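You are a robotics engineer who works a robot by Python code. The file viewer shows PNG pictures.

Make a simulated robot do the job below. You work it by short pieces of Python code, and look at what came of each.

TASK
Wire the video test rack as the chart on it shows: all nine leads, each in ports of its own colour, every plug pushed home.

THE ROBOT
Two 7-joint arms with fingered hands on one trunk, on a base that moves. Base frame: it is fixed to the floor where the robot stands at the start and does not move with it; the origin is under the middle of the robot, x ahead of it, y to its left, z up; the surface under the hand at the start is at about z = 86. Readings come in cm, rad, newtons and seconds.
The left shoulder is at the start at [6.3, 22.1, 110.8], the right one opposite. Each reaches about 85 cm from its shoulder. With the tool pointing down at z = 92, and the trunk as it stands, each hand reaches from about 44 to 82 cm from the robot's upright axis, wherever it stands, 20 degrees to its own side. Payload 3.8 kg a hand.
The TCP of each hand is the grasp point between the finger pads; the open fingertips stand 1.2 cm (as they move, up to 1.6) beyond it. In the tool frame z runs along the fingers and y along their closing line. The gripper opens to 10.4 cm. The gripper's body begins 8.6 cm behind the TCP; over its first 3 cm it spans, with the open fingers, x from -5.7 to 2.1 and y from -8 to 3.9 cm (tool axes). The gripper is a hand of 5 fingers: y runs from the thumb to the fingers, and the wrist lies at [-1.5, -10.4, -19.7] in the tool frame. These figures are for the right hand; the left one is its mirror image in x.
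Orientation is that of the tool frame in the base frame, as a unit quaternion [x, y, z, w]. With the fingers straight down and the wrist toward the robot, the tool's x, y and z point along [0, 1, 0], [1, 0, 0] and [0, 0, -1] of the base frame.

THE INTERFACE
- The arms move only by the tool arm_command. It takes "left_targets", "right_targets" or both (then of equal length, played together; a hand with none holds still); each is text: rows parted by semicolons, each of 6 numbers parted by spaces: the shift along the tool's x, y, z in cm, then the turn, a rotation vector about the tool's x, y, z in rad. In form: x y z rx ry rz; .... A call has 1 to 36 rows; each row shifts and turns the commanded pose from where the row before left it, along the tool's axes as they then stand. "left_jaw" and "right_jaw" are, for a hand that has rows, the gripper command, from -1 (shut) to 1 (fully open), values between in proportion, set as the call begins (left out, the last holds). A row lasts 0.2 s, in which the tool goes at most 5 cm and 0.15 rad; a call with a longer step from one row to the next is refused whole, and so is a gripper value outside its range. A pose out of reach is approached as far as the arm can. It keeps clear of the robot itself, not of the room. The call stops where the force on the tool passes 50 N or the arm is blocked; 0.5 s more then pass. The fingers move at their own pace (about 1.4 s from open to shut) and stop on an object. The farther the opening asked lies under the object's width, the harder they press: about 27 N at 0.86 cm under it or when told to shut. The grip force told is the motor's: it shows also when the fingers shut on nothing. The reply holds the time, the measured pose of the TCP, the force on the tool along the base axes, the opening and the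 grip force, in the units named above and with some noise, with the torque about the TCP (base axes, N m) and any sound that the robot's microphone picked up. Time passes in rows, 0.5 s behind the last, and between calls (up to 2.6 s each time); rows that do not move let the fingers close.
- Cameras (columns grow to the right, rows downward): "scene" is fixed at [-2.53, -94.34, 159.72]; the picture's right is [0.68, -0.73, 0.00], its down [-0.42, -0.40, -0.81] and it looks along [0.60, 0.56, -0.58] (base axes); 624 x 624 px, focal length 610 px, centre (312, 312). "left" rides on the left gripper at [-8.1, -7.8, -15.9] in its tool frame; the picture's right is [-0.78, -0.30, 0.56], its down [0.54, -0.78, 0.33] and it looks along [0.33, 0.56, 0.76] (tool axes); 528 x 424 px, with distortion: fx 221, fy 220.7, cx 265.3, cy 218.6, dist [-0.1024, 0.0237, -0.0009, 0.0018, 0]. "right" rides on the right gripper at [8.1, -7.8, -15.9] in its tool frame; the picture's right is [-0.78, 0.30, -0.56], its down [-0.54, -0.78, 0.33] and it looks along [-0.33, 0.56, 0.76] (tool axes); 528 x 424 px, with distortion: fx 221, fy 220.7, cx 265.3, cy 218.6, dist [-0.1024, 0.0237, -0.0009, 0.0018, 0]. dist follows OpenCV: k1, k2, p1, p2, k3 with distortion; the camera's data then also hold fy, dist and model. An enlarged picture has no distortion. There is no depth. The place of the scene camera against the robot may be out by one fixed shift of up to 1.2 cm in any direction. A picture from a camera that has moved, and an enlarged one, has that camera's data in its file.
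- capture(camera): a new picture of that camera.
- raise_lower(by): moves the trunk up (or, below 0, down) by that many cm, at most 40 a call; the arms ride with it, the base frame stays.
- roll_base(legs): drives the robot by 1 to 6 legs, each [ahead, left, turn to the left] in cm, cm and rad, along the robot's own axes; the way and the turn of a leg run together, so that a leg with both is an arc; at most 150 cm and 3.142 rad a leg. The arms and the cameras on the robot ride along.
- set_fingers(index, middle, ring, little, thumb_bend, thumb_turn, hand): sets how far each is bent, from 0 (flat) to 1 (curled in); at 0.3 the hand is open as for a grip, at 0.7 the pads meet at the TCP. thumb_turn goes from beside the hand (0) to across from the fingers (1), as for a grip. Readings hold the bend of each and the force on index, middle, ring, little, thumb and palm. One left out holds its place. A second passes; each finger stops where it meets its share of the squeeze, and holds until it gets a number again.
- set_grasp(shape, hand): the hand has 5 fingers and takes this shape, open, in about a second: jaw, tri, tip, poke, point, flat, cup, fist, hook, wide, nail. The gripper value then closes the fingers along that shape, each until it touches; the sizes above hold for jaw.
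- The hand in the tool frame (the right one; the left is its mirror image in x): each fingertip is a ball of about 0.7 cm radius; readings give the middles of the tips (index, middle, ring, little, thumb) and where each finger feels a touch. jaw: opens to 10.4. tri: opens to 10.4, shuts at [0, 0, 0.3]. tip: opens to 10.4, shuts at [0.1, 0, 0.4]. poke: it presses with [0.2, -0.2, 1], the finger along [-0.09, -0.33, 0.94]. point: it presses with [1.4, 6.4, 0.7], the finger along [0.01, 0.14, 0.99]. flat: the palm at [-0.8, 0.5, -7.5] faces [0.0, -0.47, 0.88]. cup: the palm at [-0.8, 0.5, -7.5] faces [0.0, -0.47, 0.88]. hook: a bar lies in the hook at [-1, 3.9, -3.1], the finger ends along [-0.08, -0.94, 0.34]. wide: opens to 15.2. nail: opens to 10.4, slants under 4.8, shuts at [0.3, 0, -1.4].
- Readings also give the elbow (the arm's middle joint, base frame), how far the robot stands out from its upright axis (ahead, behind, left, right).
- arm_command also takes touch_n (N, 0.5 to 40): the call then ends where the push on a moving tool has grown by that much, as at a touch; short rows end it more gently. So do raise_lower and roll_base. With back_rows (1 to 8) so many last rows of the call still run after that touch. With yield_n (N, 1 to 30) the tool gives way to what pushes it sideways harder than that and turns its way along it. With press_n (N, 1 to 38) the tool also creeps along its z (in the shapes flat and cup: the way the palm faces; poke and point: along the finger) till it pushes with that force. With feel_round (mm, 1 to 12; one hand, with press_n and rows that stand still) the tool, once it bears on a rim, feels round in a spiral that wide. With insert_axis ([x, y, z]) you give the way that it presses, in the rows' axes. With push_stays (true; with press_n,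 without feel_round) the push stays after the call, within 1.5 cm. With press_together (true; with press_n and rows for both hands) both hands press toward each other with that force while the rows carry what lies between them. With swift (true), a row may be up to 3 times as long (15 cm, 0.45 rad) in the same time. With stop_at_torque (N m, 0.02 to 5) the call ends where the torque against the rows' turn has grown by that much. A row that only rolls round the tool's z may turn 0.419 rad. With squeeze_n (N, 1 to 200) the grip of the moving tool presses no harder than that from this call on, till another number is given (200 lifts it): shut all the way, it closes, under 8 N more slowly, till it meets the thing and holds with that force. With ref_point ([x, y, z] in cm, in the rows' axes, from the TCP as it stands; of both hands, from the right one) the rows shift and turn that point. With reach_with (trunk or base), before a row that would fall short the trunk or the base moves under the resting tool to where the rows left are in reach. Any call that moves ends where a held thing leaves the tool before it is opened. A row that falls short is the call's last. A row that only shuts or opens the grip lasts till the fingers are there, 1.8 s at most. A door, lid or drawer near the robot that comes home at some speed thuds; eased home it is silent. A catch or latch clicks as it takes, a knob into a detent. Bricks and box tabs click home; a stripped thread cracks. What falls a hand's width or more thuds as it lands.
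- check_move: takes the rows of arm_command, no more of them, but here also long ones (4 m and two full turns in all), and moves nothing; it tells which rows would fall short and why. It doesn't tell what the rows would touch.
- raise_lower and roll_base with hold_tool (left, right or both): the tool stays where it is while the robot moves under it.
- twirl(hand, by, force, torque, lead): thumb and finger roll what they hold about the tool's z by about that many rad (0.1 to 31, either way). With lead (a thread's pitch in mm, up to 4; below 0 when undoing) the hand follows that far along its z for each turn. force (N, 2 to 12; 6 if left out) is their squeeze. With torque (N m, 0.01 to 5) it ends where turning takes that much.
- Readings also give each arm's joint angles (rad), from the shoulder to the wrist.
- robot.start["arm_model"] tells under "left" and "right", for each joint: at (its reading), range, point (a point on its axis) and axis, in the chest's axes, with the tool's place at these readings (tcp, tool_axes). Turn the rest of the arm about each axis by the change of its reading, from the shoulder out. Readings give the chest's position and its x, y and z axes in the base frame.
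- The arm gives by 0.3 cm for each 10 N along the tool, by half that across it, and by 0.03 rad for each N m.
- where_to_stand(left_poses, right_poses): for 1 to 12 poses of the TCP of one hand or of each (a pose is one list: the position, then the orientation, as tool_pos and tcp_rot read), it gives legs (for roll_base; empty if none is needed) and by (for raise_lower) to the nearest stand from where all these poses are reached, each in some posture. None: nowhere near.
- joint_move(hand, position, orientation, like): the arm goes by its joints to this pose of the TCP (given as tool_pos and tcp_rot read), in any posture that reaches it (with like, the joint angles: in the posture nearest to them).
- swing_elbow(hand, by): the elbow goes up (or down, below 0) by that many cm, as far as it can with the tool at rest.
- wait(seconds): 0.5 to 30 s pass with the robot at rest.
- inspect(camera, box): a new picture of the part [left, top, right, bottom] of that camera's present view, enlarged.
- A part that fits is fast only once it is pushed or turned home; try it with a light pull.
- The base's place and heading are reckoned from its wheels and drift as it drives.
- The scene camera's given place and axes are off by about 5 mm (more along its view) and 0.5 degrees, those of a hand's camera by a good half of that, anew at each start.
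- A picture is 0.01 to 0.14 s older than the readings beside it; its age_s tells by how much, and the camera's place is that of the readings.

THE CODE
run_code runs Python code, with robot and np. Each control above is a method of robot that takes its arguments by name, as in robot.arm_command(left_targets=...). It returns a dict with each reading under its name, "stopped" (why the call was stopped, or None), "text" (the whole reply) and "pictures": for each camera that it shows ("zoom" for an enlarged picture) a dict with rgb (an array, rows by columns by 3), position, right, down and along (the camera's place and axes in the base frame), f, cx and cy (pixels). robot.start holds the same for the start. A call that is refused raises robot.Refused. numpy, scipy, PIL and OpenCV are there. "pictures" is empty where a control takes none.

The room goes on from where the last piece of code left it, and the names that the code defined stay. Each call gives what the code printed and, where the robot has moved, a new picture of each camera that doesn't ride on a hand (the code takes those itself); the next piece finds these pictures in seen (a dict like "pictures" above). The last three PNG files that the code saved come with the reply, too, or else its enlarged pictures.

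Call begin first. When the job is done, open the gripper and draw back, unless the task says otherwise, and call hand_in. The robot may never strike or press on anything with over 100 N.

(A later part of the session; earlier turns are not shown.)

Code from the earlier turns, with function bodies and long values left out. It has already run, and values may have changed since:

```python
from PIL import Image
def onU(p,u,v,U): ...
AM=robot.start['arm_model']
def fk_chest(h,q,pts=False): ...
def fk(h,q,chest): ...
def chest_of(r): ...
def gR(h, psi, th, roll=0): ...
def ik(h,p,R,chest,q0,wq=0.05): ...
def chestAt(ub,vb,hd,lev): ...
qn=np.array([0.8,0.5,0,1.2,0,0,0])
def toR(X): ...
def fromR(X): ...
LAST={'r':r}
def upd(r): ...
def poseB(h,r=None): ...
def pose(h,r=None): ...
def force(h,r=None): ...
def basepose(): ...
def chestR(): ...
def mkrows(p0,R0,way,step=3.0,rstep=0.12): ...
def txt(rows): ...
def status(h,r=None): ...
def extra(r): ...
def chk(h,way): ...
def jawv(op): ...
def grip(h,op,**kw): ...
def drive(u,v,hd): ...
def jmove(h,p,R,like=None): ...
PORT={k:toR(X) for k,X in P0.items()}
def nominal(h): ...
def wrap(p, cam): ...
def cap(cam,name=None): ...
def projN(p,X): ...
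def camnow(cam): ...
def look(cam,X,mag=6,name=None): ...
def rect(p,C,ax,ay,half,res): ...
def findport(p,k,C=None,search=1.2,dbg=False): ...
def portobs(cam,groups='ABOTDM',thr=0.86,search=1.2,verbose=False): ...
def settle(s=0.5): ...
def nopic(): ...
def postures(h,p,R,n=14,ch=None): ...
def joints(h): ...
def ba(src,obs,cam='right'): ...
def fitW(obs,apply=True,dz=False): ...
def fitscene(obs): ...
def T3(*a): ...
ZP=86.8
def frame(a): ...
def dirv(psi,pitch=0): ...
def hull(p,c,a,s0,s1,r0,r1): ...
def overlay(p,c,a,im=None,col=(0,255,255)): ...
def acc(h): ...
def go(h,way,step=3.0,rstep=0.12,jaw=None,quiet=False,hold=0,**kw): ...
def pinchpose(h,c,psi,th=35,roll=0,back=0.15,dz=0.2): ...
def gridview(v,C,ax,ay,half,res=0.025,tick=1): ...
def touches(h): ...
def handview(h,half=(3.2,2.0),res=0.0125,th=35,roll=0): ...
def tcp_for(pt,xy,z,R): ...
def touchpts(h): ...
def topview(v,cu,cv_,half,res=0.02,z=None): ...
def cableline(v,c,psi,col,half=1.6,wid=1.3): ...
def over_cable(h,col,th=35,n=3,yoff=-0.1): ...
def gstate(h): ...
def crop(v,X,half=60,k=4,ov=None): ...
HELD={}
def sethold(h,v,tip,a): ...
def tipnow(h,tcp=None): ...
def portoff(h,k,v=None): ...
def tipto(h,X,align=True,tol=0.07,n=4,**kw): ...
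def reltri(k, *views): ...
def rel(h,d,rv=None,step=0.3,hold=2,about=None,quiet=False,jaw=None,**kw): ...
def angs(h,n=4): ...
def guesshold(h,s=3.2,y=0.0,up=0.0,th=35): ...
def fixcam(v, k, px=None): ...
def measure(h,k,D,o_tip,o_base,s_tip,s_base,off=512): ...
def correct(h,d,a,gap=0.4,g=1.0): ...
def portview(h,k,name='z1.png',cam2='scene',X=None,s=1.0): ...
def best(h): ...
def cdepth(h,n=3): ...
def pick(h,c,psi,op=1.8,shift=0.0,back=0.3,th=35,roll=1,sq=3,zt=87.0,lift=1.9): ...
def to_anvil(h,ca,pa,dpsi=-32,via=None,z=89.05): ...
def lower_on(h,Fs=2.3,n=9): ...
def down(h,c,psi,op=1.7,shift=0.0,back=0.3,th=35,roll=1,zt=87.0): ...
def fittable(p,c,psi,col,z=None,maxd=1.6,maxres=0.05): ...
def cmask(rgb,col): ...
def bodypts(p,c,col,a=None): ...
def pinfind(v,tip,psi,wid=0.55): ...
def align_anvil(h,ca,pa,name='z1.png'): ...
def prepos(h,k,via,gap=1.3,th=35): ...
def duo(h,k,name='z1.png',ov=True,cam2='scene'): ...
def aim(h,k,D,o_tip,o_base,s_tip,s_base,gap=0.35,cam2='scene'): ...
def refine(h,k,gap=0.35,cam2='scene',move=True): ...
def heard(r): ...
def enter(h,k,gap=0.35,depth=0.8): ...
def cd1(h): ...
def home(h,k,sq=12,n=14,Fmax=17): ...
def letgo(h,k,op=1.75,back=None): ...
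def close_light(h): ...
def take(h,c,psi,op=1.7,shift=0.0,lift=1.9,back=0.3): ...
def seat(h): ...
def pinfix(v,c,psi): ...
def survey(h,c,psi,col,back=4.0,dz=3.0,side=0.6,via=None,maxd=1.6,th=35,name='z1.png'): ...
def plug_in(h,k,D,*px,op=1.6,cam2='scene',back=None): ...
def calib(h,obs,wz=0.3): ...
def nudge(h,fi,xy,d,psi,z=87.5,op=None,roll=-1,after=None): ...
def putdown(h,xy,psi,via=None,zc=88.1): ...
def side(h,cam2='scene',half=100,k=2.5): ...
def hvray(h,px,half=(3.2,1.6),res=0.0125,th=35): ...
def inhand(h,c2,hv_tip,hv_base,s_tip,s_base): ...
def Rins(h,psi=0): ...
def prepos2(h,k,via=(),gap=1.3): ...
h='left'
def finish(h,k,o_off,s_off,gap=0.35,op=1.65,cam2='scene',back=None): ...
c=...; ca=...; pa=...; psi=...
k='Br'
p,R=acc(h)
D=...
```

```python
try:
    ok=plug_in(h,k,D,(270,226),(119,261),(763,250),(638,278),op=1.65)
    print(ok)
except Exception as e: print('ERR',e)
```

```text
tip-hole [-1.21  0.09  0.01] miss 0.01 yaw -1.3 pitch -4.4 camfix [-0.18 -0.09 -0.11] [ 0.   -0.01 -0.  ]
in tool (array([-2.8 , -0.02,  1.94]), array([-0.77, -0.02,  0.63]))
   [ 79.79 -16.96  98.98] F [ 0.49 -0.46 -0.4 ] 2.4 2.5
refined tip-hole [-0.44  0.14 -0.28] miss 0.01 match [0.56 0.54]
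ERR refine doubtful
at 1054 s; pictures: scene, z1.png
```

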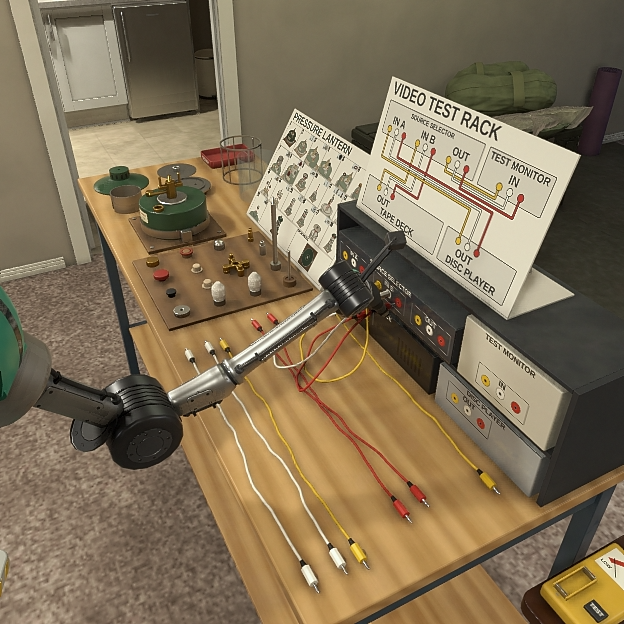

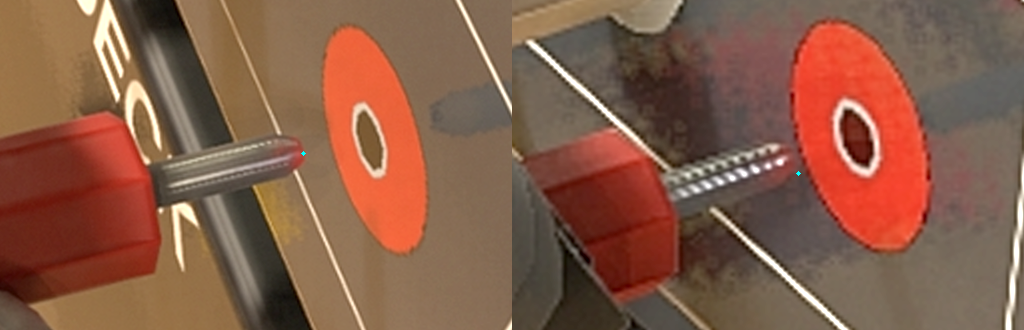

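```python
try:
    print(finish(h,k,(-65,12),(-60,22)))
except Exception as e: print('ERR',e)
```

```text
tip-hole [-0.49  0.06 -0.07] res [ 0.01  0.   -0.01 -0.  ]
  depth -0.15 [-0.54  0.02  0.2 ] 2.4 2.3
  depth 0.05 [ 0.58 -0.43 -0.4 ] 2.4 2.4
  depth 0.25 [ 0.66  0.24 -0.1 ] 2.4 2.4
  depth 0.45 [-1.72  1.83 -0.2 ] 2.6 2.5
  depth 0.65 [-3.17  0.24  0.8 ] 4.9 5.3
op 0.74 gf 5.8 f [4.9, 0.0, 0.1, 0.1, 5.3, 0.1] tips [-0.04  0.99  0.46] [-0.07 -1.1   0.31] dist 2.10 ang [-22, -7] 0.18809
   [-4.84  0.17  0.3 ] 10.6 11.0 0.22
   [-3.17 -1.24 -0.3 ] 10.5 11.0 0.13
   [-4.35 -0.61  0.2 ] 10.4 11.1 0.19
   [-6.24 -0.97 -0.1 ] 10.6 11.1 0.2
   [-7.12 -1.18 -1.2 ] 10.4 11.5 0.15
   [-8.14  0.48 -0.9 ] 9.9 11.4 0.2
   [-10.33   0.65  -0.8 ] 10.2 10.8 0.16
   [-11.71  -1.12  -2.1 ] 10.0 11.8 0.16
   [-13.35  -1.29  -2.5 ] 10.0 11.7 0.21
  ! ['heard: snap']
   [-9.95 -0.39 -0.5 ] 10.2 11.5 0.16
 open [ 0.05 -0.73  0.8 ] [2.2, 0.0, 0.0, 0.0, 0.0, 0.1]
True
at 1089 s; pictures: scene, z1.png, z2.png, z3.png
```

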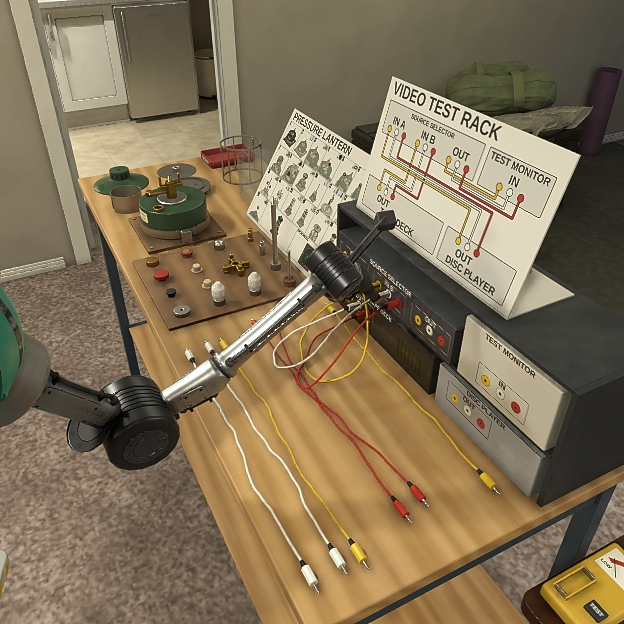

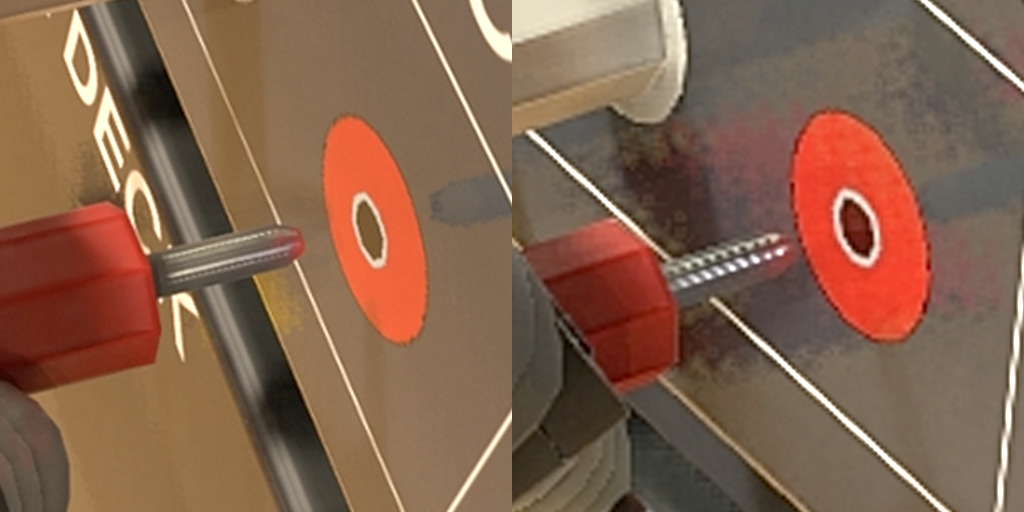

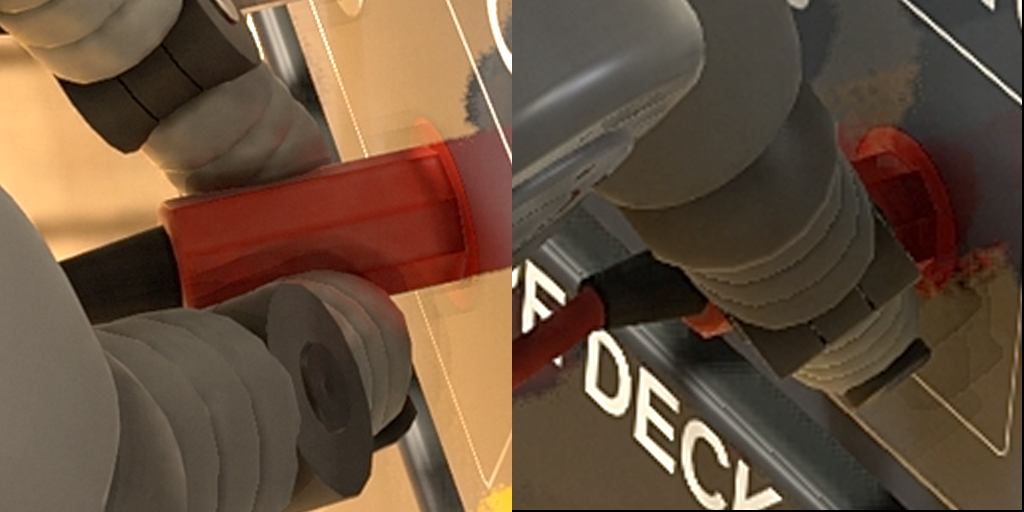

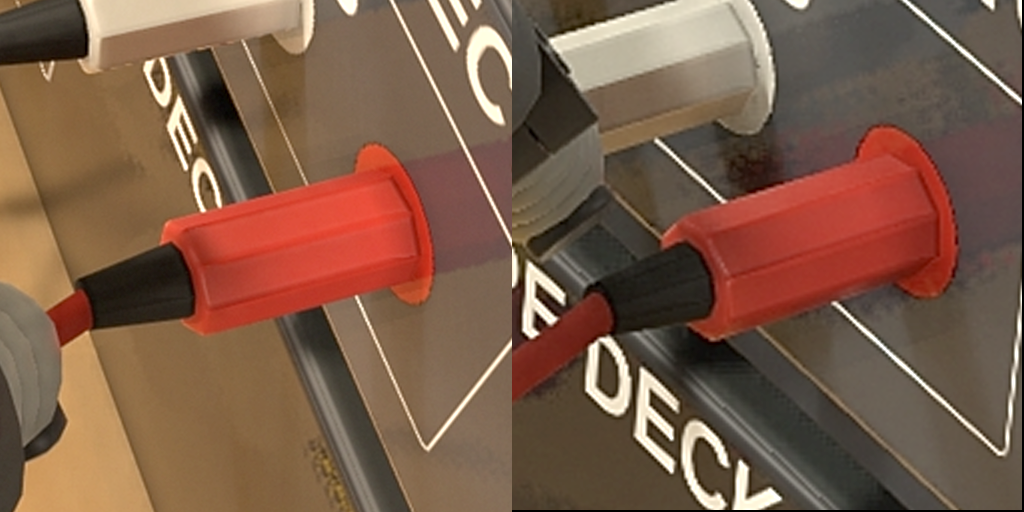

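```python
p,R=acc(h)
go(h,[(p+[-2,-1,5],R),(np.array([64,-26,112]),gR(h,-35,35)),(np.array([50,-40,120]),gR(h,-80,28))],step=2.5,rstep=0.1,hold=2)
print('elbows',toR(LAST['r']['left_elbow']),toR(LAST['r']['right_elbow']),acc('right')[0])
# measure the bights from two cameras
look('scene',[68,-11,90],4,'z1.png'); cap('left','z2.png')
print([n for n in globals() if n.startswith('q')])
```

```text
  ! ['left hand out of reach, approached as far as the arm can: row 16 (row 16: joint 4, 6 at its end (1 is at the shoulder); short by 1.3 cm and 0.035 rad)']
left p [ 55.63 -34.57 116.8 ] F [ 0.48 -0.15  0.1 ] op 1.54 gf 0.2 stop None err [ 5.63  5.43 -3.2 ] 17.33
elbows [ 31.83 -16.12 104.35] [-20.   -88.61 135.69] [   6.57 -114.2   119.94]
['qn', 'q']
at 1092 s; pictures: scene, z1.png, z2.png
```

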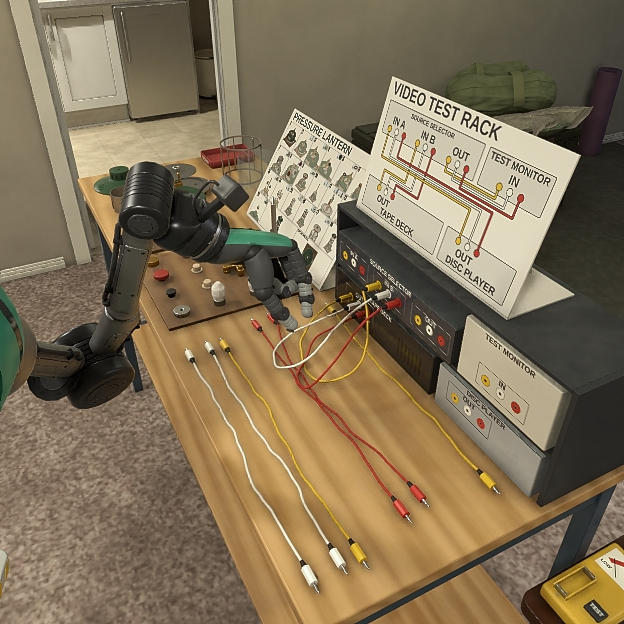

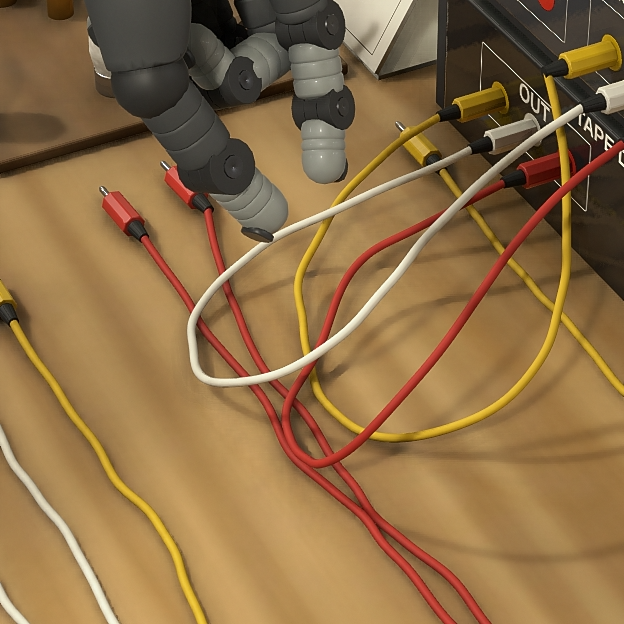

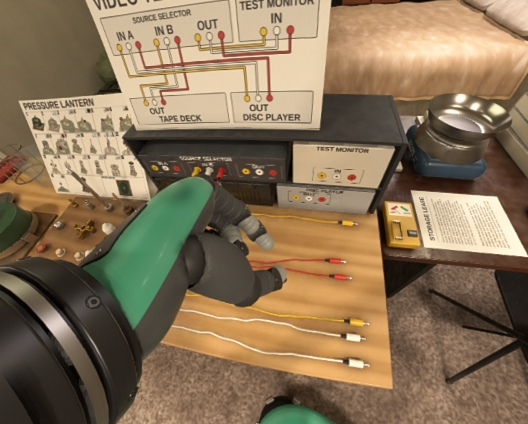

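```python
go('left',[(np.array([54,-30,123]),gR('left',-70,35))],step=2.5,rstep=0.1,hold=1)
print(LAST['r']['stands out'])
drive(7,10,20)
print('hands',acc('left')[0],acc('right')[0],'elbows',toR(LAST['r']['left_elbow']),toR(LAST['r']['right_elbow']))
print(qn,joints('right'))
```

```text
left p [ 53.89 -29.78 122.97] F [-0.06 -0.13  0.1 ] op 1.54 gf 0.1 stop None err [-0.11  0.22 -0.03] 0.18
[39.3, 36.8, 51.9, 64.2]
base [ 6.53 10.66 20.9 ] None [] [39.3, 38.0, 51.9, 64.2]
hands [ 28.32  57.16 122.92] [ 48.88 -37.39 119.97] elbows [  0.21  55.62 107.71] [ 11.86 -35.69 136.1 ]
   q [ 1.08  2.31 -0.84  2.11  1.39 -1.59  1.48] elbow [ 11.86 -35.69 136.1 ] chest z 125.38
[0.8 0.5 0.  1.2 0.  0.  0. ] None
at 1100 s; pictures: scene
```

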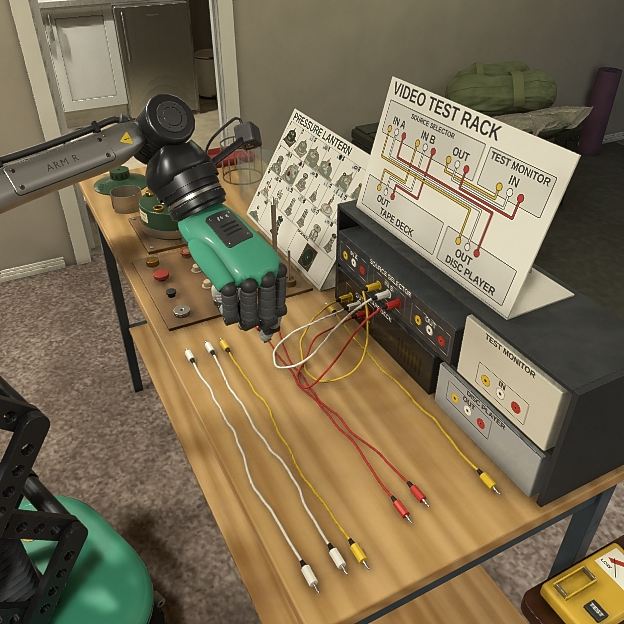

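```python
h='right'
p=np.array([56,-12,119.]); R=gR(h,45,30)
q,e=ik(h,p,R,chestR(),qn); print(q,e)
if e<0.3:
    jmove(h,p,R,like=q); settle(0.6)
    o1=[a for a in portobs(h,'AODM',search=2.5,verbose=True) if a['sc']>0.9]
    cap(h,'z1.png')
```

```text
[ 0.12  1.    0.56  2.48  0.78 -2.    1.58] 0.0008104894769892887
right p=[ 56.02 -12.1  118.95] F=[-0.44  0.05  0.9 ] op=1.63 gf=0.1 stop=None [] [-0.36  1.26  0.99  2.46  1.04 -1.79  1.77] elbow [ 26.5  -35.93 116.97]
Ay [ 0.    1.23 -0.  ] 0.97
Aw [0.   1.22 0.03] 0.97
Ar [0.   1.22 0.05] 0.97
Oy [0.   1.29 0.21] 0.96
Ow [0.   1.31 0.23] 0.96
Or [0.   1.34 0.26] 0.96
Dy [0.   1.43 0.36] 0.93
Dw [0.   1.47 0.39] 0.85
Dr [0.   1.51 0.43] 0.93
My [0.   1.46 0.33] 0.92
Mw [0.   1.49 0.35] 0.84
Mr [0.   1.55 0.39] 0.91
at 1104 s; pictures: scene, z1.png
```

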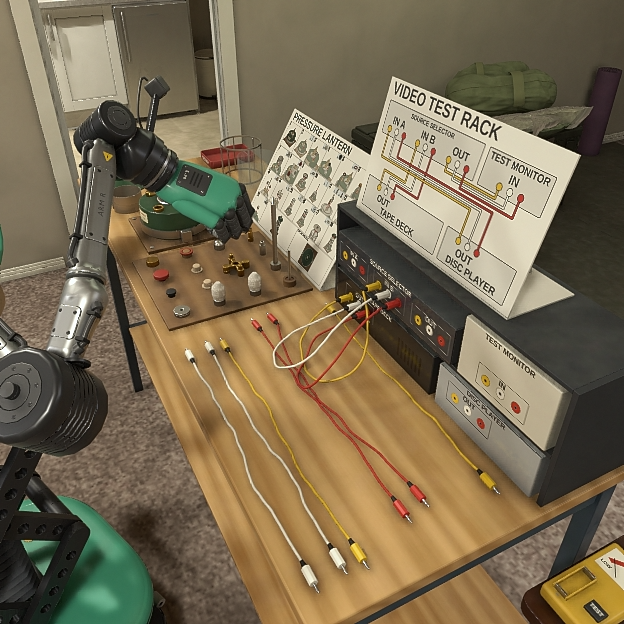

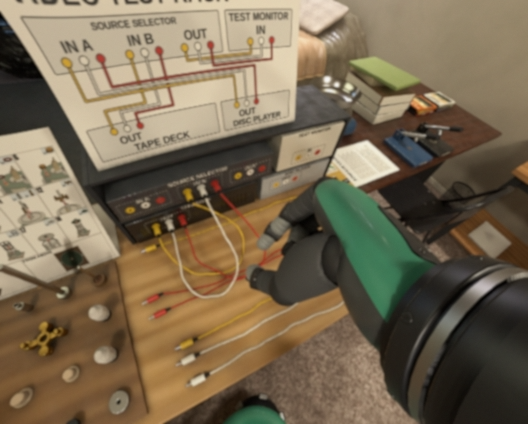

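```python
fitW(o1)
go(h,[(np.array([64,-3,108.]),gR(h,55,35))],step=2.5,rstep=0.1,hold=4)
o2=[a for a in portobs(h,'AODM',search=1.5) if a['sc']>0.9]
go(h,[(np.array([66,-8,103.]),gR(h,25,35))],step=2.5,rstep=0.1,hold=4)
o3=[a for a in portobs(h,'AO',search=1.5) if a['sc']>0.9]
fitW(o1+o2+o3); print(len(o1),len(o2),len(o3))
joints(h)
go(h,[(np.array([62,-3,102.]),gR(h,85,35))],step=2.5,rstep=0.1,hold=4); joints(h)
v=look(h,[66,-2,88],2.5,'z1.png'); cap(h,'z2.png')
```

```text
fitW n 10 shift [0.59 1.07 0.  ] yaw 0.41 rms 0.014
right p [ 64.13  -3.06 107.82] F [-0.17 -1.01  0.  ] op 1.63 gf 0.1 stop None err [ 0.13 -0.06 -0.18] 0.27
right p [ 66.09  -8.06 103.06] F [-0.16 -0.16  1.  ] op 1.63 gf 0.1 stop None err [ 0.09 -0.06  0.06] 0.21
fitW n 26 shift [ 0.06 -0.08  0.  ] yaw -0.06 rms 0.064
10 10 6
   q [-0.79  1.96  0.53  2.17  0.73 -1.37  2.82] elbow [ 36.58 -30.86 131.64] chest z 125.33
right p [ 61.77  -2.91 101.98] F [-0.16  0.16  0.6 ] op 1.63 gf 0.0 stop None err [-0.23  0.09 -0.02] 0.35
   q [-0.65  1.39  0.51  2.15  1.01 -0.68  1.33] elbow [ 26.71 -36.96 120.89] chest z 125.33
at 1112 s; pictures: scene, z1.png, z2.png
```

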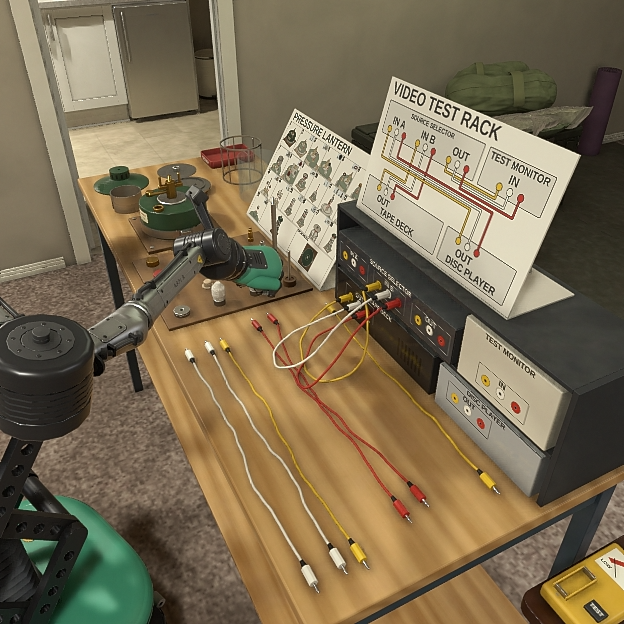

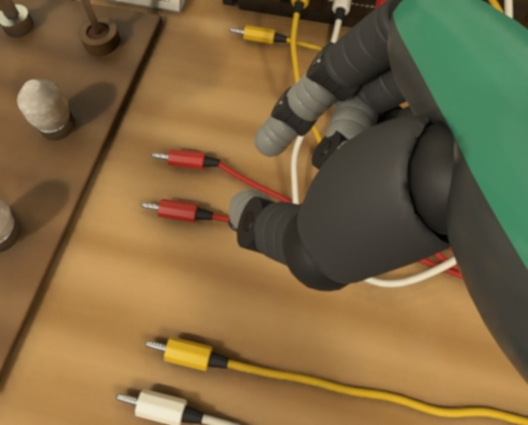

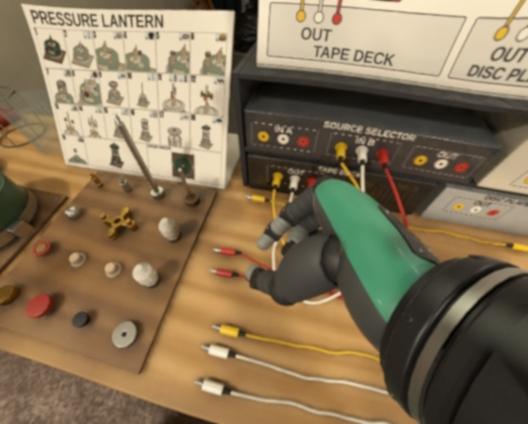

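```python
print(AM[h]['range'])
try:
    c,psi=survey(h,[68.7,4.5],88,'r',back=3.0,dz=4.5)
    v=look(h,[65,4.1,ZP],4.5); ca,pa=fittable(v,[65,4.1],90,'r'); ca=pinfix(v,ca,pa)
    Image.fromarray(overlay(v,ca,dirv(pa))).save('z2.png'); print(c,psi,ca,pa); joints(h)
except Exception as e: print('ERR',e)
```

```text
[[-1.15192, 2.96706], [-0.40143, 2.56563], [-2.56563, 2.56563], [0.03491, 2.51327], [-2.86234, 2.86234], [-2.00713, 2.00713], [-3.00197, 3.00197]]
plug r [68.49  4.43 86.8 ] psi 95.5 res 0.025
  pin says 0.02
plug r [64.74  3.84 86.8 ] psi 93.3 res 0.015
  pin says -0.01
[68.48  4.45 86.8 ] 95.4515980516263 [64.74  3.83 86.8 ] 93.28701089585107
   q [-1.18  2.02  0.58  1.75  0.24 -0.21  2.42] elbow [ 38.87 -28.91 127.7 ] chest z 125.34
at 1114 s; pictures: scene, z1.png, z2.png
```

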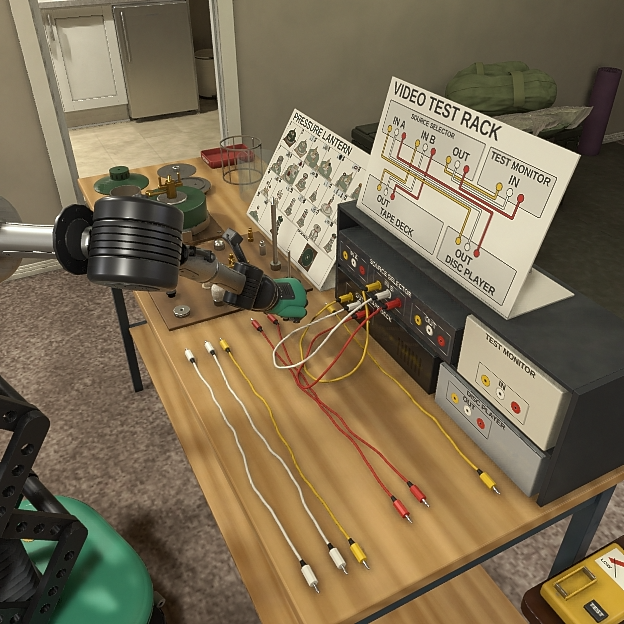

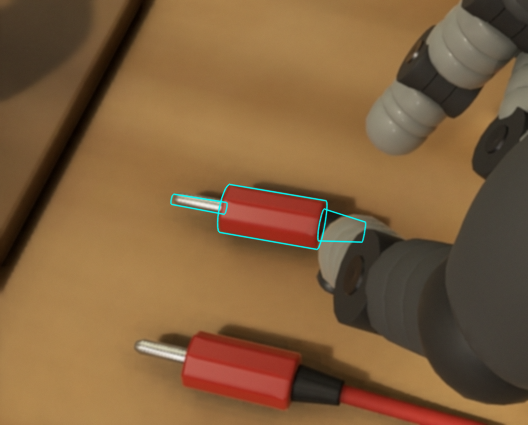

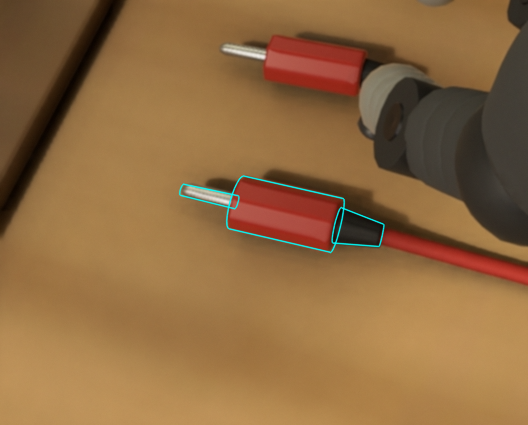

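```python
r=upd(robot.swing_elbow(hand=h,by=-12)); print(r['stopped'],extra(r)); joints(h)
pp,RR=pinchpose(h,c,psi,35,1,back=0.3); pp[2]=87.0
guesshold(h,3.0,-0.05,0.2); Ri=gR(h,0,35)
print(chk(h,[(pp,RR),(np.array([64.7,3.8,89]),gR(h,68,35)),(np.array([56,0,90.]),gR(h,70,35)),(np.array([60,-3,102.]),gR(h,40,35)),(PORT['Ar']+[1.4,0,0]-Ri@HELD[h][0],Ri)]))
```

```text
None ['right hand out of reach, approached as far as the arm can: row 1']
   q [-1.18  2.02  0.58  1.75  0.24 -0.21  2.42] elbow [ 38.85 -28.86 127.74] chest z 125.34
right hand would fall short: row 1, 2, 5 (row 1: joint 1, 7 at its end (1 is at the shoulder); short by 3.5 cm and 0.087 rad; another posture of the arm reaches the last pose; with reach_with the robot looks for a place from which the rows are in reach)
right fingertips at the last pose, as now bent (base frame): [[75.6, -33.7, 99.1], [72.7, -30.7, 102.7], [71.2, -29.8, 102.5], [70.0, -29.3, 102.4], [76.5, -30.8, 99.2]]
at 1114 s; pictures: scene
```

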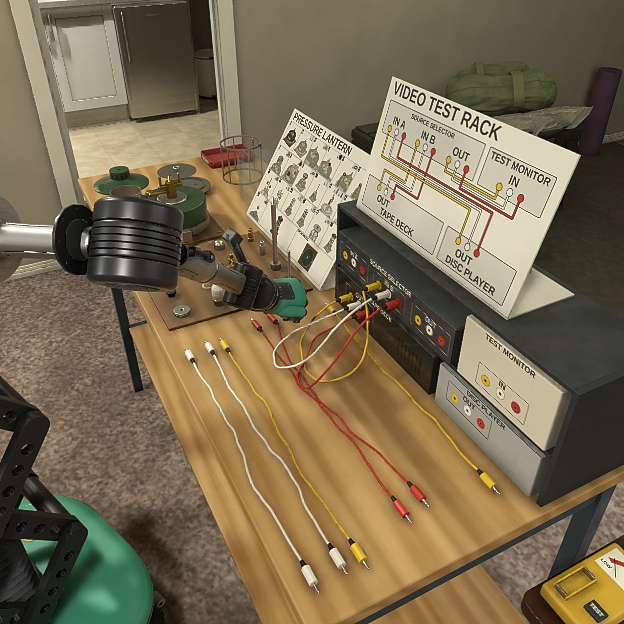

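```python
def margin(h,q):
    rg=np.array(AM[h]['range']); return np.minimum(q-rg[:,0],rg[:,1]-q)
def branches(h,poses,n=40,chest=None,seed=0):
    rg=np.array(AM[h]['range']); rng=np.random.default_rng(seed); chest=chest or chestR(); out=[]
    mid=rg.mean(1)
    for i in range(n):
        q=rng.uniform(rg[:,0]+.2,rg[:,1]-.2); Q=[]; ok=True
        for j,(p,R) in enumerate(poses):
            q,e=ik(h,p,R,chest,q)
            for it in range(6):
                m=margin(h,q); push=np.sign(mid-q)*np.clip(0.7-m,0,0.7)*0.6
                q,e=ik(h,p,R,chest,q+push)
            if e>0.2: ok=False; break
            Q.append(q)
        if ok and not any(np.abs(Q[0]-o[0]).max()<0.5 for o in out): out.append(Q)
    for Q in out:
        print('min margin',np.round([margin(h,q).min() for q in Q],2))
        for q in Q: print('   ',q,'elbow',fk(h,q,chest)[2] if np.ndim(fk(h,q,chest)[2])==1 else np.array(fk(h,q,chest)[2])[3])
    return out
P=[(np.array([60,-3,108.]),gR(h,60,35)),(pp,RR),(np.array([64.7,3.8,89]),gR(h,68,35)),(np.array([54,1.5,87.]),gR(h,90,35)),(np.array([60,-3,102.]),gR(h,40,35)),(PORT['Ar']+[1.4,0,0]-Ri@HELD[h][0],Ri)]
B=branches(h,P,n=14)
```

```text
min margin [0.1  0.96 0.57 0.38 0.14 0.41]
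    [-0.49  1.43  0.5   2.41  0.71 -1.19  1.98] elbow [ 27.8  -36.85 121.44]
    [ 0.27  0.74 -0.29  1.55  0.98 -0.76  0.58] elbow [ 30.71 -25.01 104.2 ]
    [-0.01  0.42 -0.06  1.95  0.16 -1.02  1.2 ] elbow [ 22.36 -20.24  98.27]
    [-0.41  0.71  0.05  2.14  0.62 -0.73  0.9 ] elbow [ 16.9  -30.29 104.08]
    [ 0.01  0.35  0.02  2.38 -0.16 -1.65  1.49] elbow [ 22.25 -18.53  97.65]
    [ 0.84  0.17 -0.13  1.12 -0.6  -1.6   2.03] elbow [ 39.59  -6.27 106.98]
min margin [0.1  0.84 0.57 0.38 0.14 0.42]
    [ 0.07  0.59  0.22  2.41  0.39 -1.62  1.31] elbow [ 25.88 -24.29 101.26]
    [ 0.22  0.44  0.02  1.55  0.82 -0.98  0.36] elbow [ 28.27 -18.89  99.69]
    [-0.01  0.26  0.03  1.95  0.13 -1.04  1.04] elbow [ 20.82 -16.52  96.86]
    [-0.39  0.5   0.13  2.14  0.64 -0.84  0.69] elbow [ 14.31 -26.09 100.84]
    [ 0.02  0.23  0.05  2.38 -0.23 -1.63  1.38] elbow [ 21.18 -15.44  96.68]
    [ 0.84  0.15 -0.1   1.12 -0.64 -1.59  2.01] elbow [ 39.4   -5.69 106.86]
min margin [0.1  0.96 0.57 0.38 0.14 0.32]
    [ 0.85  1.66 -0.88  2.41  0.74 -1.08  2.12] elbow [ 28.16 -36.92 126.69]
    [ 0.8   1.11 -1.18  1.55  1.15 -0.38  0.96] elbow [ 36.31 -29.19 114.7 ]
    [ 0.49  1.12 -0.9   1.95  0.23 -0.87  2.05] elbow [ 33.16 -30.77 112.57]
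    [ 0.31  1.44 -0.99  2.14  0.05 -0.46  2.12] elbow [ 29.89 -35.55 119.52]
    [ 0.56  1.34 -0.76  2.38  0.41 -1.53  2.41] elbow [ 32.34 -33.94 118.69]
    [ 1.06  0.55 -0.89  1.12  0.13 -1.69  2.41] elbow [ 43.2  -14.3  113.06]
min margin [0.1  0.63 0.57 0.38 0.14 0.37]
    [ 1.46  1.64 -1.48  2.41  0.73 -1.11  2.08] elbow [ 28.07 -37.   125.28]
    [ 1.38  1.11 -1.93  1.55  1.04 -0.17  1.35] elbow [ 39.39 -28.08 120.54]
    [ 1.13  1.2  -1.66  1.95  0.21 -0.82  2.37] elbow [ 36.94 -30.29 118.77]
    [ 1.03  1.46 -1.74  2.14 -0.05 -0.46  2.3 ] elbow [ 31.47 -35.03 121.34]
    [ 1.24  1.41 -1.47  2.38  0.47 -1.47  2.53] elbow [ 33.5  -33.91 122.66]
    [ 1.29  0.65 -1.33  1.11  0.48 -1.63  2.59] elbow [ 44.63 -15.84 117.85]
at 1114 s; pictures: none, as the robot has not moved
```

```python
go(h,[(np.array([62,-1,110.]),gR(h,85,35))],step=2.5,rstep=0.1,hold=1); joints(h)
p=np.array([62,0,109.]); R=gR(h,88,35)
q,e=ik(h,p,R,chestR(),np.array([0.2,0.5,0.0,1.9,0.7,-1.0,0.5])); print(q,e)
jmove(h,p,R,like=q)
print(chk(h,[(pp,RR),(np.array([64.7,3.8,89]),gR(h,68,35)),(np.array([56,0,90.]),gR(h,75,35)),(np.array([62,-1,102.]),gR(h,60,35)),(np.array([72,-3,102.]),gR(h,25,35)),(PORT['Ar']+[1.4,0,0]-Ri@HELD[h][0],Ri)]))
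```

```text
right p [ 62.05  -0.74 110.18] F [0.24 0.51 0.1 ] op 1.63 gf 0.0 stop None err [0.05 0.26 0.18] 0.23
   q [-0.07  2.38 -0.25  2.19  0.72 -0.1   2.38] elbow [ 28.84 -27.14 145.41] chest z 125.34
[ 0.21  0.62  0.25  2.17  0.83 -1.49  0.84] 0.00010617047043424526
right p=[ 61.98   0.04 109.01] F=[ 0.33 -0.63  0.3 ] op=1.63 gf=0.0 stop=None [] [ 0.14  0.87  0.2   2.17  0.96 -1.31  0.98] elbow [ 28.88 -29.86 107.24]
every row is in reach
right fingertips at the last pose, as now bent (base frame): [[75.6, -33.9, 98.9], [72.7, -30.9, 102.5], [71.2, -30.1, 102.3], [70.0, -29.5, 102.2], [76.5, -31.0, 98.9]]
at 1120 s; pictures: scene
```

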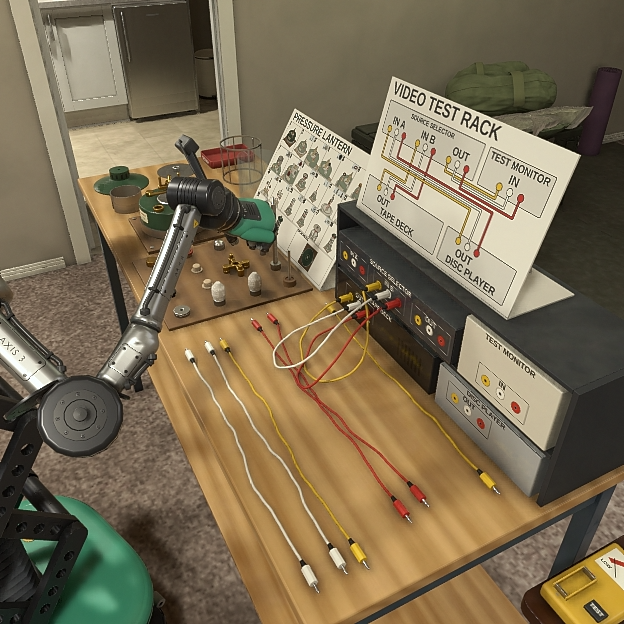

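```python
try:
    c,psi=survey(h,c[:2],psi,'r',back=3.0,dz=4.5); joints(h)
    v=look(h,ca,4.5); ca,pa=fittable(v,ca[:2],pa,'r'); ca=pinfix(v,ca,pa); print(c,psi,ca,pa)
    take(h,c,psi,op=1.7)
    look('scene',[67,0,90],4,'z3.png')
except Exception as e: print('ERR',e)
```

```text
plug r [68.44  4.35 86.8 ] psi 95.4 res 0.025
  pin says -0.01
   q [ 0.19  0.71 -0.07  1.67  0.98 -0.93  0.52] elbow [ 28.83 -25.39 103.48] chest z 125.32
plug r [64.71  3.76 86.8 ] psi 93.2 res 0.022
  pin says -0.02
[68.44  4.34 86.8 ] 95.44660265396243 [64.71  3.74 86.8 ] 93.24821737227644
 down z 87.26 [0.32 0.01 4.  ] [0.7, 0.1, 0.0, 0.1, 2.5, 0.0]
 close 0.7 [-0.2   0.57  2.7 ] op 1.25 gf 3.2 f [2.0, 0.1, 0.0, 0.0, 3.7, 0.0] tips [0.09 1.16 0.34] [ 0.03 -1.23  0.31] dist 2.39 ang [20, 65] 0.5545225
 held op 1.25 gf 3.1 f [1.7, 0.1, 0.0, 0.0, 1.9, 0.0] tips [0.09 1.16 0.34] [ 0.04 -1.15  0.33] dist 2.31 ang [22, 14] 0.40465249999999997
at 1132 s; pictures: scene, z1.png, z2.png, z3.png
```

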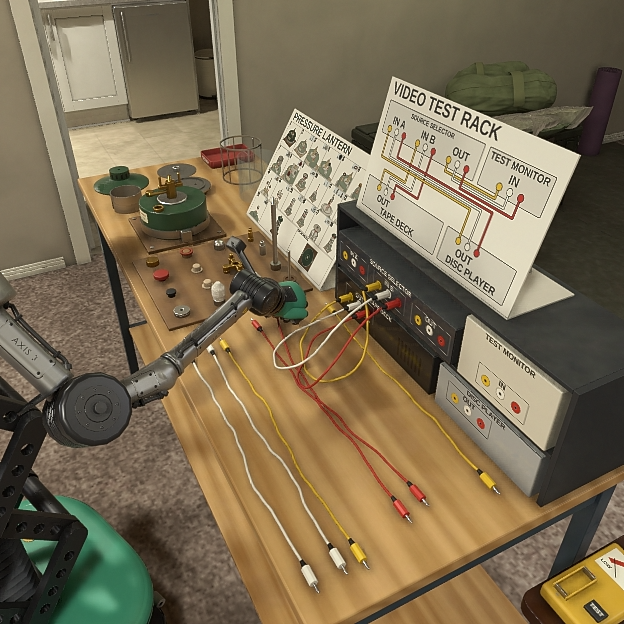

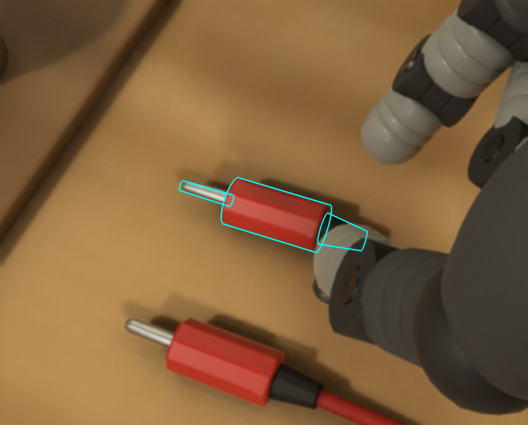

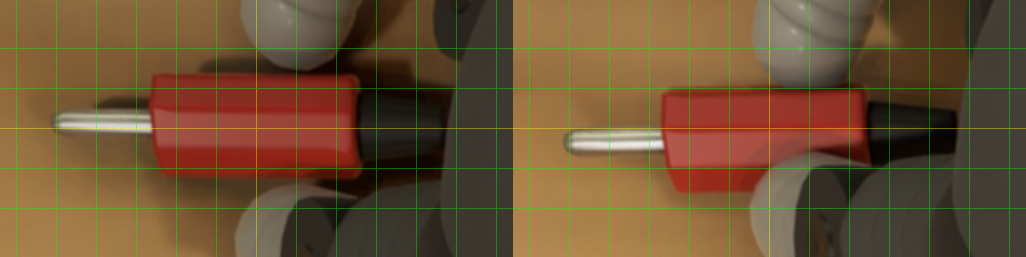

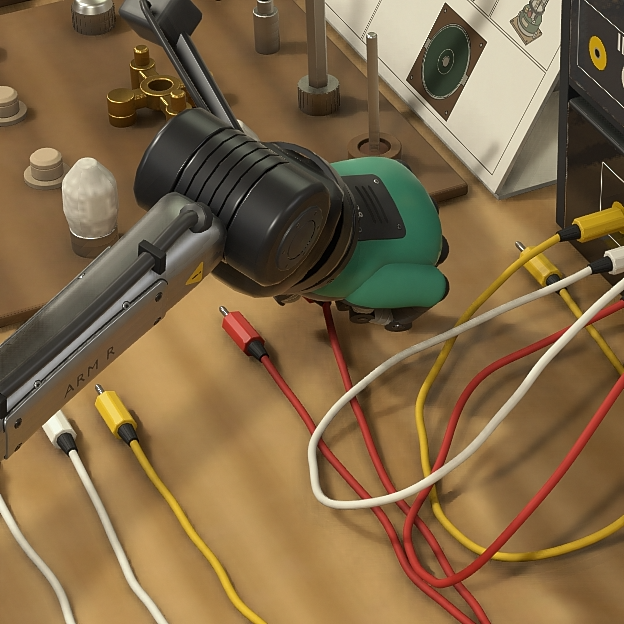

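```python
try:
    im=to_anvil(h,ca,pa,dpsi=-24); align_anvil(h,ca,pa); cd=cdepth(h,2); print(gstate(h),cd)
    if cd is not None and cd<0.6: seat(h)
except Exception as e: print('ERR',e)
print(best(h)[0],gstate(h))
```

```text
over anvil [ 0.07 -0.02 -0.06] op 1.25 gf 3.4 f [1.6, 0.1, 0.0, 0.1, 1.8, 0.0] tips [0.09 1.16 0.34] [ 0.04 -1.15  0.33] dist 2.31 ang [21, 16]
 anvil off [0.1  0.19 0.  ]
 anvil off [-0.01  0.01  0.  ]
op 1.25 gf 3.0 f [1.6, 0.0, 0.1, 0.0, 1.8, 0.0] tips [0.09 1.16 0.34] [ 0.04 -1.15  0.33] dist 2.31 ang [18, 13] 0.42125999999999997
 on anvil i 2 z 88.41 [0.24 0.83 2.5 ] op 1.22 gf 2.7 f [2.6, 0.1, 0.0, 0.1, 2.5, 0.0] tips [0.09 1.16 0.34] [ 0.04 -1.15  0.33] dist 2.31 ang [15, 14]
   [ 0.93 -0.52  2.4 ] 2.7 0.34209
   [0.63 0.33 4.6 ] 3.0 0.34644166666666665
   [0.47 0.48 4.3 ] 3.1 0.34180999999999995
   [-0.03  0.09  3.7 ] 3.0 0.30875833333333336
   [-0.2  -1.24  2.9 ] 3.2 0.18993333333333332
 seated op 1.10 gf 3.1 f [2.4, 0.0, 0.1, 0.0, 2.4, 0.1] tips [0.1  1.11 0.36] [ 0.01 -1.24  0.23] dist 2.36 ang [-5, 3] 0.20745666666666668
[64.86  3.72 88.81] op 1.10 gf 3.1 f [2.3, 0.1, 0.0, 0.1, 2.3, 0.0] tips [0.1  1.11 0.36] [ 0.01 -1.24  0.23] dist 2.36 ang [-3, 10]
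at 1160 s; pictures: scene, z1.png, z3.png
```

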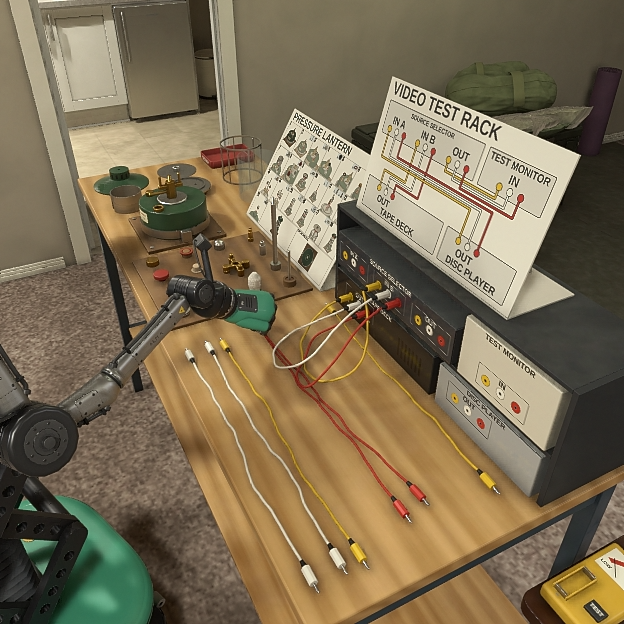

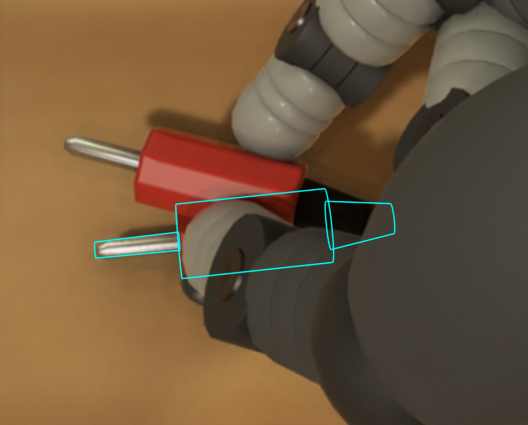

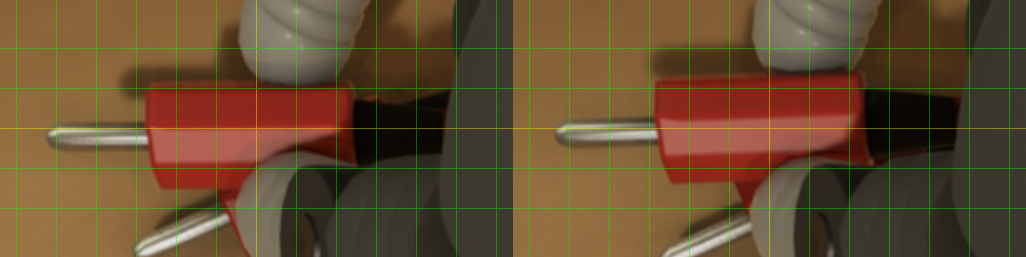

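```python
p,R=acc(h)
r=go(h,[(p+[0,0,1.5],R),(np.array([58,2,91]),gR(h,88,35)),(np.array([52,0,92]),gR(h,92,35))],step=0.7,rstep=0.05,hold=2); print(gstate(h)); joints(h)
look('scene',[62,-14,88],2.4,'z1.png'); cap(h,'z2.png')
```

```text
right p [51.93 -0.1  92.02] F [-0.6   0.21 -0.4 ] op 0.89 gf 2.5 stop None err [-0.07 -0.1   0.02] 0.45
op 0.89 gf 2.5 f [2.6, 0.0, 0.0, 0.0, 2.8, 0.0] tips [0.07 1.34 0.43] [-0.03 -1.06  0.31] dist 2.41 ang [-8, 8]
   q [-0.53  0.68  0.26  2.29  0.77 -0.85  0.8 ] elbow [ 14.46 -31.03 105.22] chest z 125.5
at 1166 s; pictures: scene, z1.png, z2.png
```

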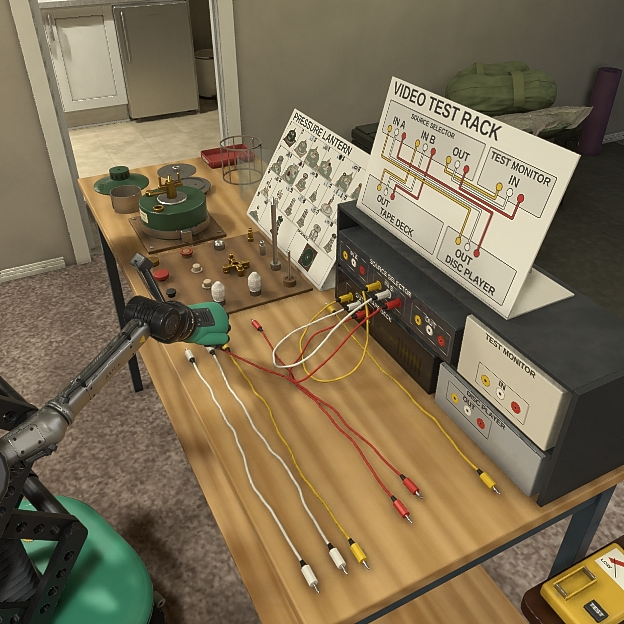

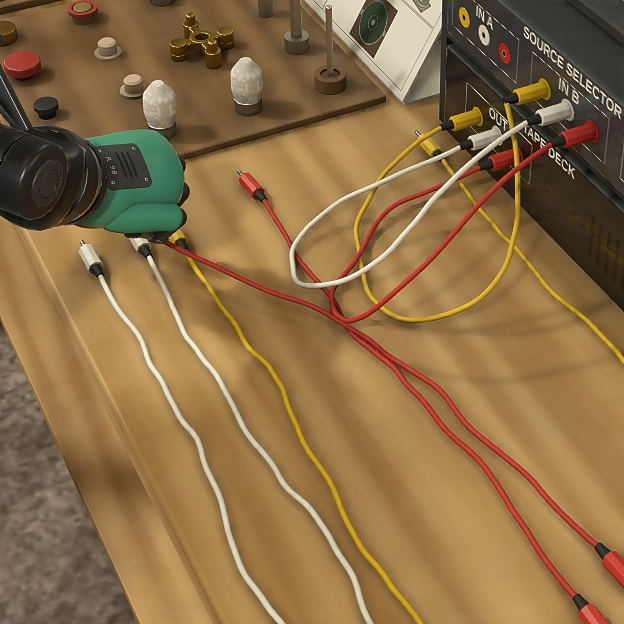

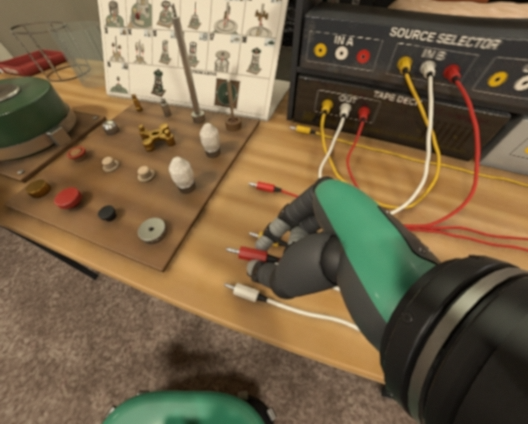

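```python
r=go(h,[(np.array([48,-3,95]),gR(h,98,35)),(np.array([48,-4,101]),gR(h,98,35))],step=0.7,rstep=0.05,hold=2); print(gstate(h)); joints(h)
look('scene',[62,-16,89],4,'z1.png'); cap(h,'z2.png')
```

```text
right p [ 47.93  -3.98 100.96] F [ 0.29 -0.22  0.2 ] op 0.94 gf 2.8 stop None err [-0.07  0.02 -0.04] 0.3
op 0.94 gf 2.8 f [2.6, 0.0, 0.1, 0.0, 2.5, 0.0] tips [0.05 1.14 0.38] [ 0.01 -1.21  0.32] dist 2.35 ang [-2, 0]
   q [-0.79  0.73  0.72  2.49  1.2  -0.97  0.64] elbow [ 11.2  -34.35 109.79] chest z 125.44
at 1170 s; pictures: scene, z1.png, z2.png
```

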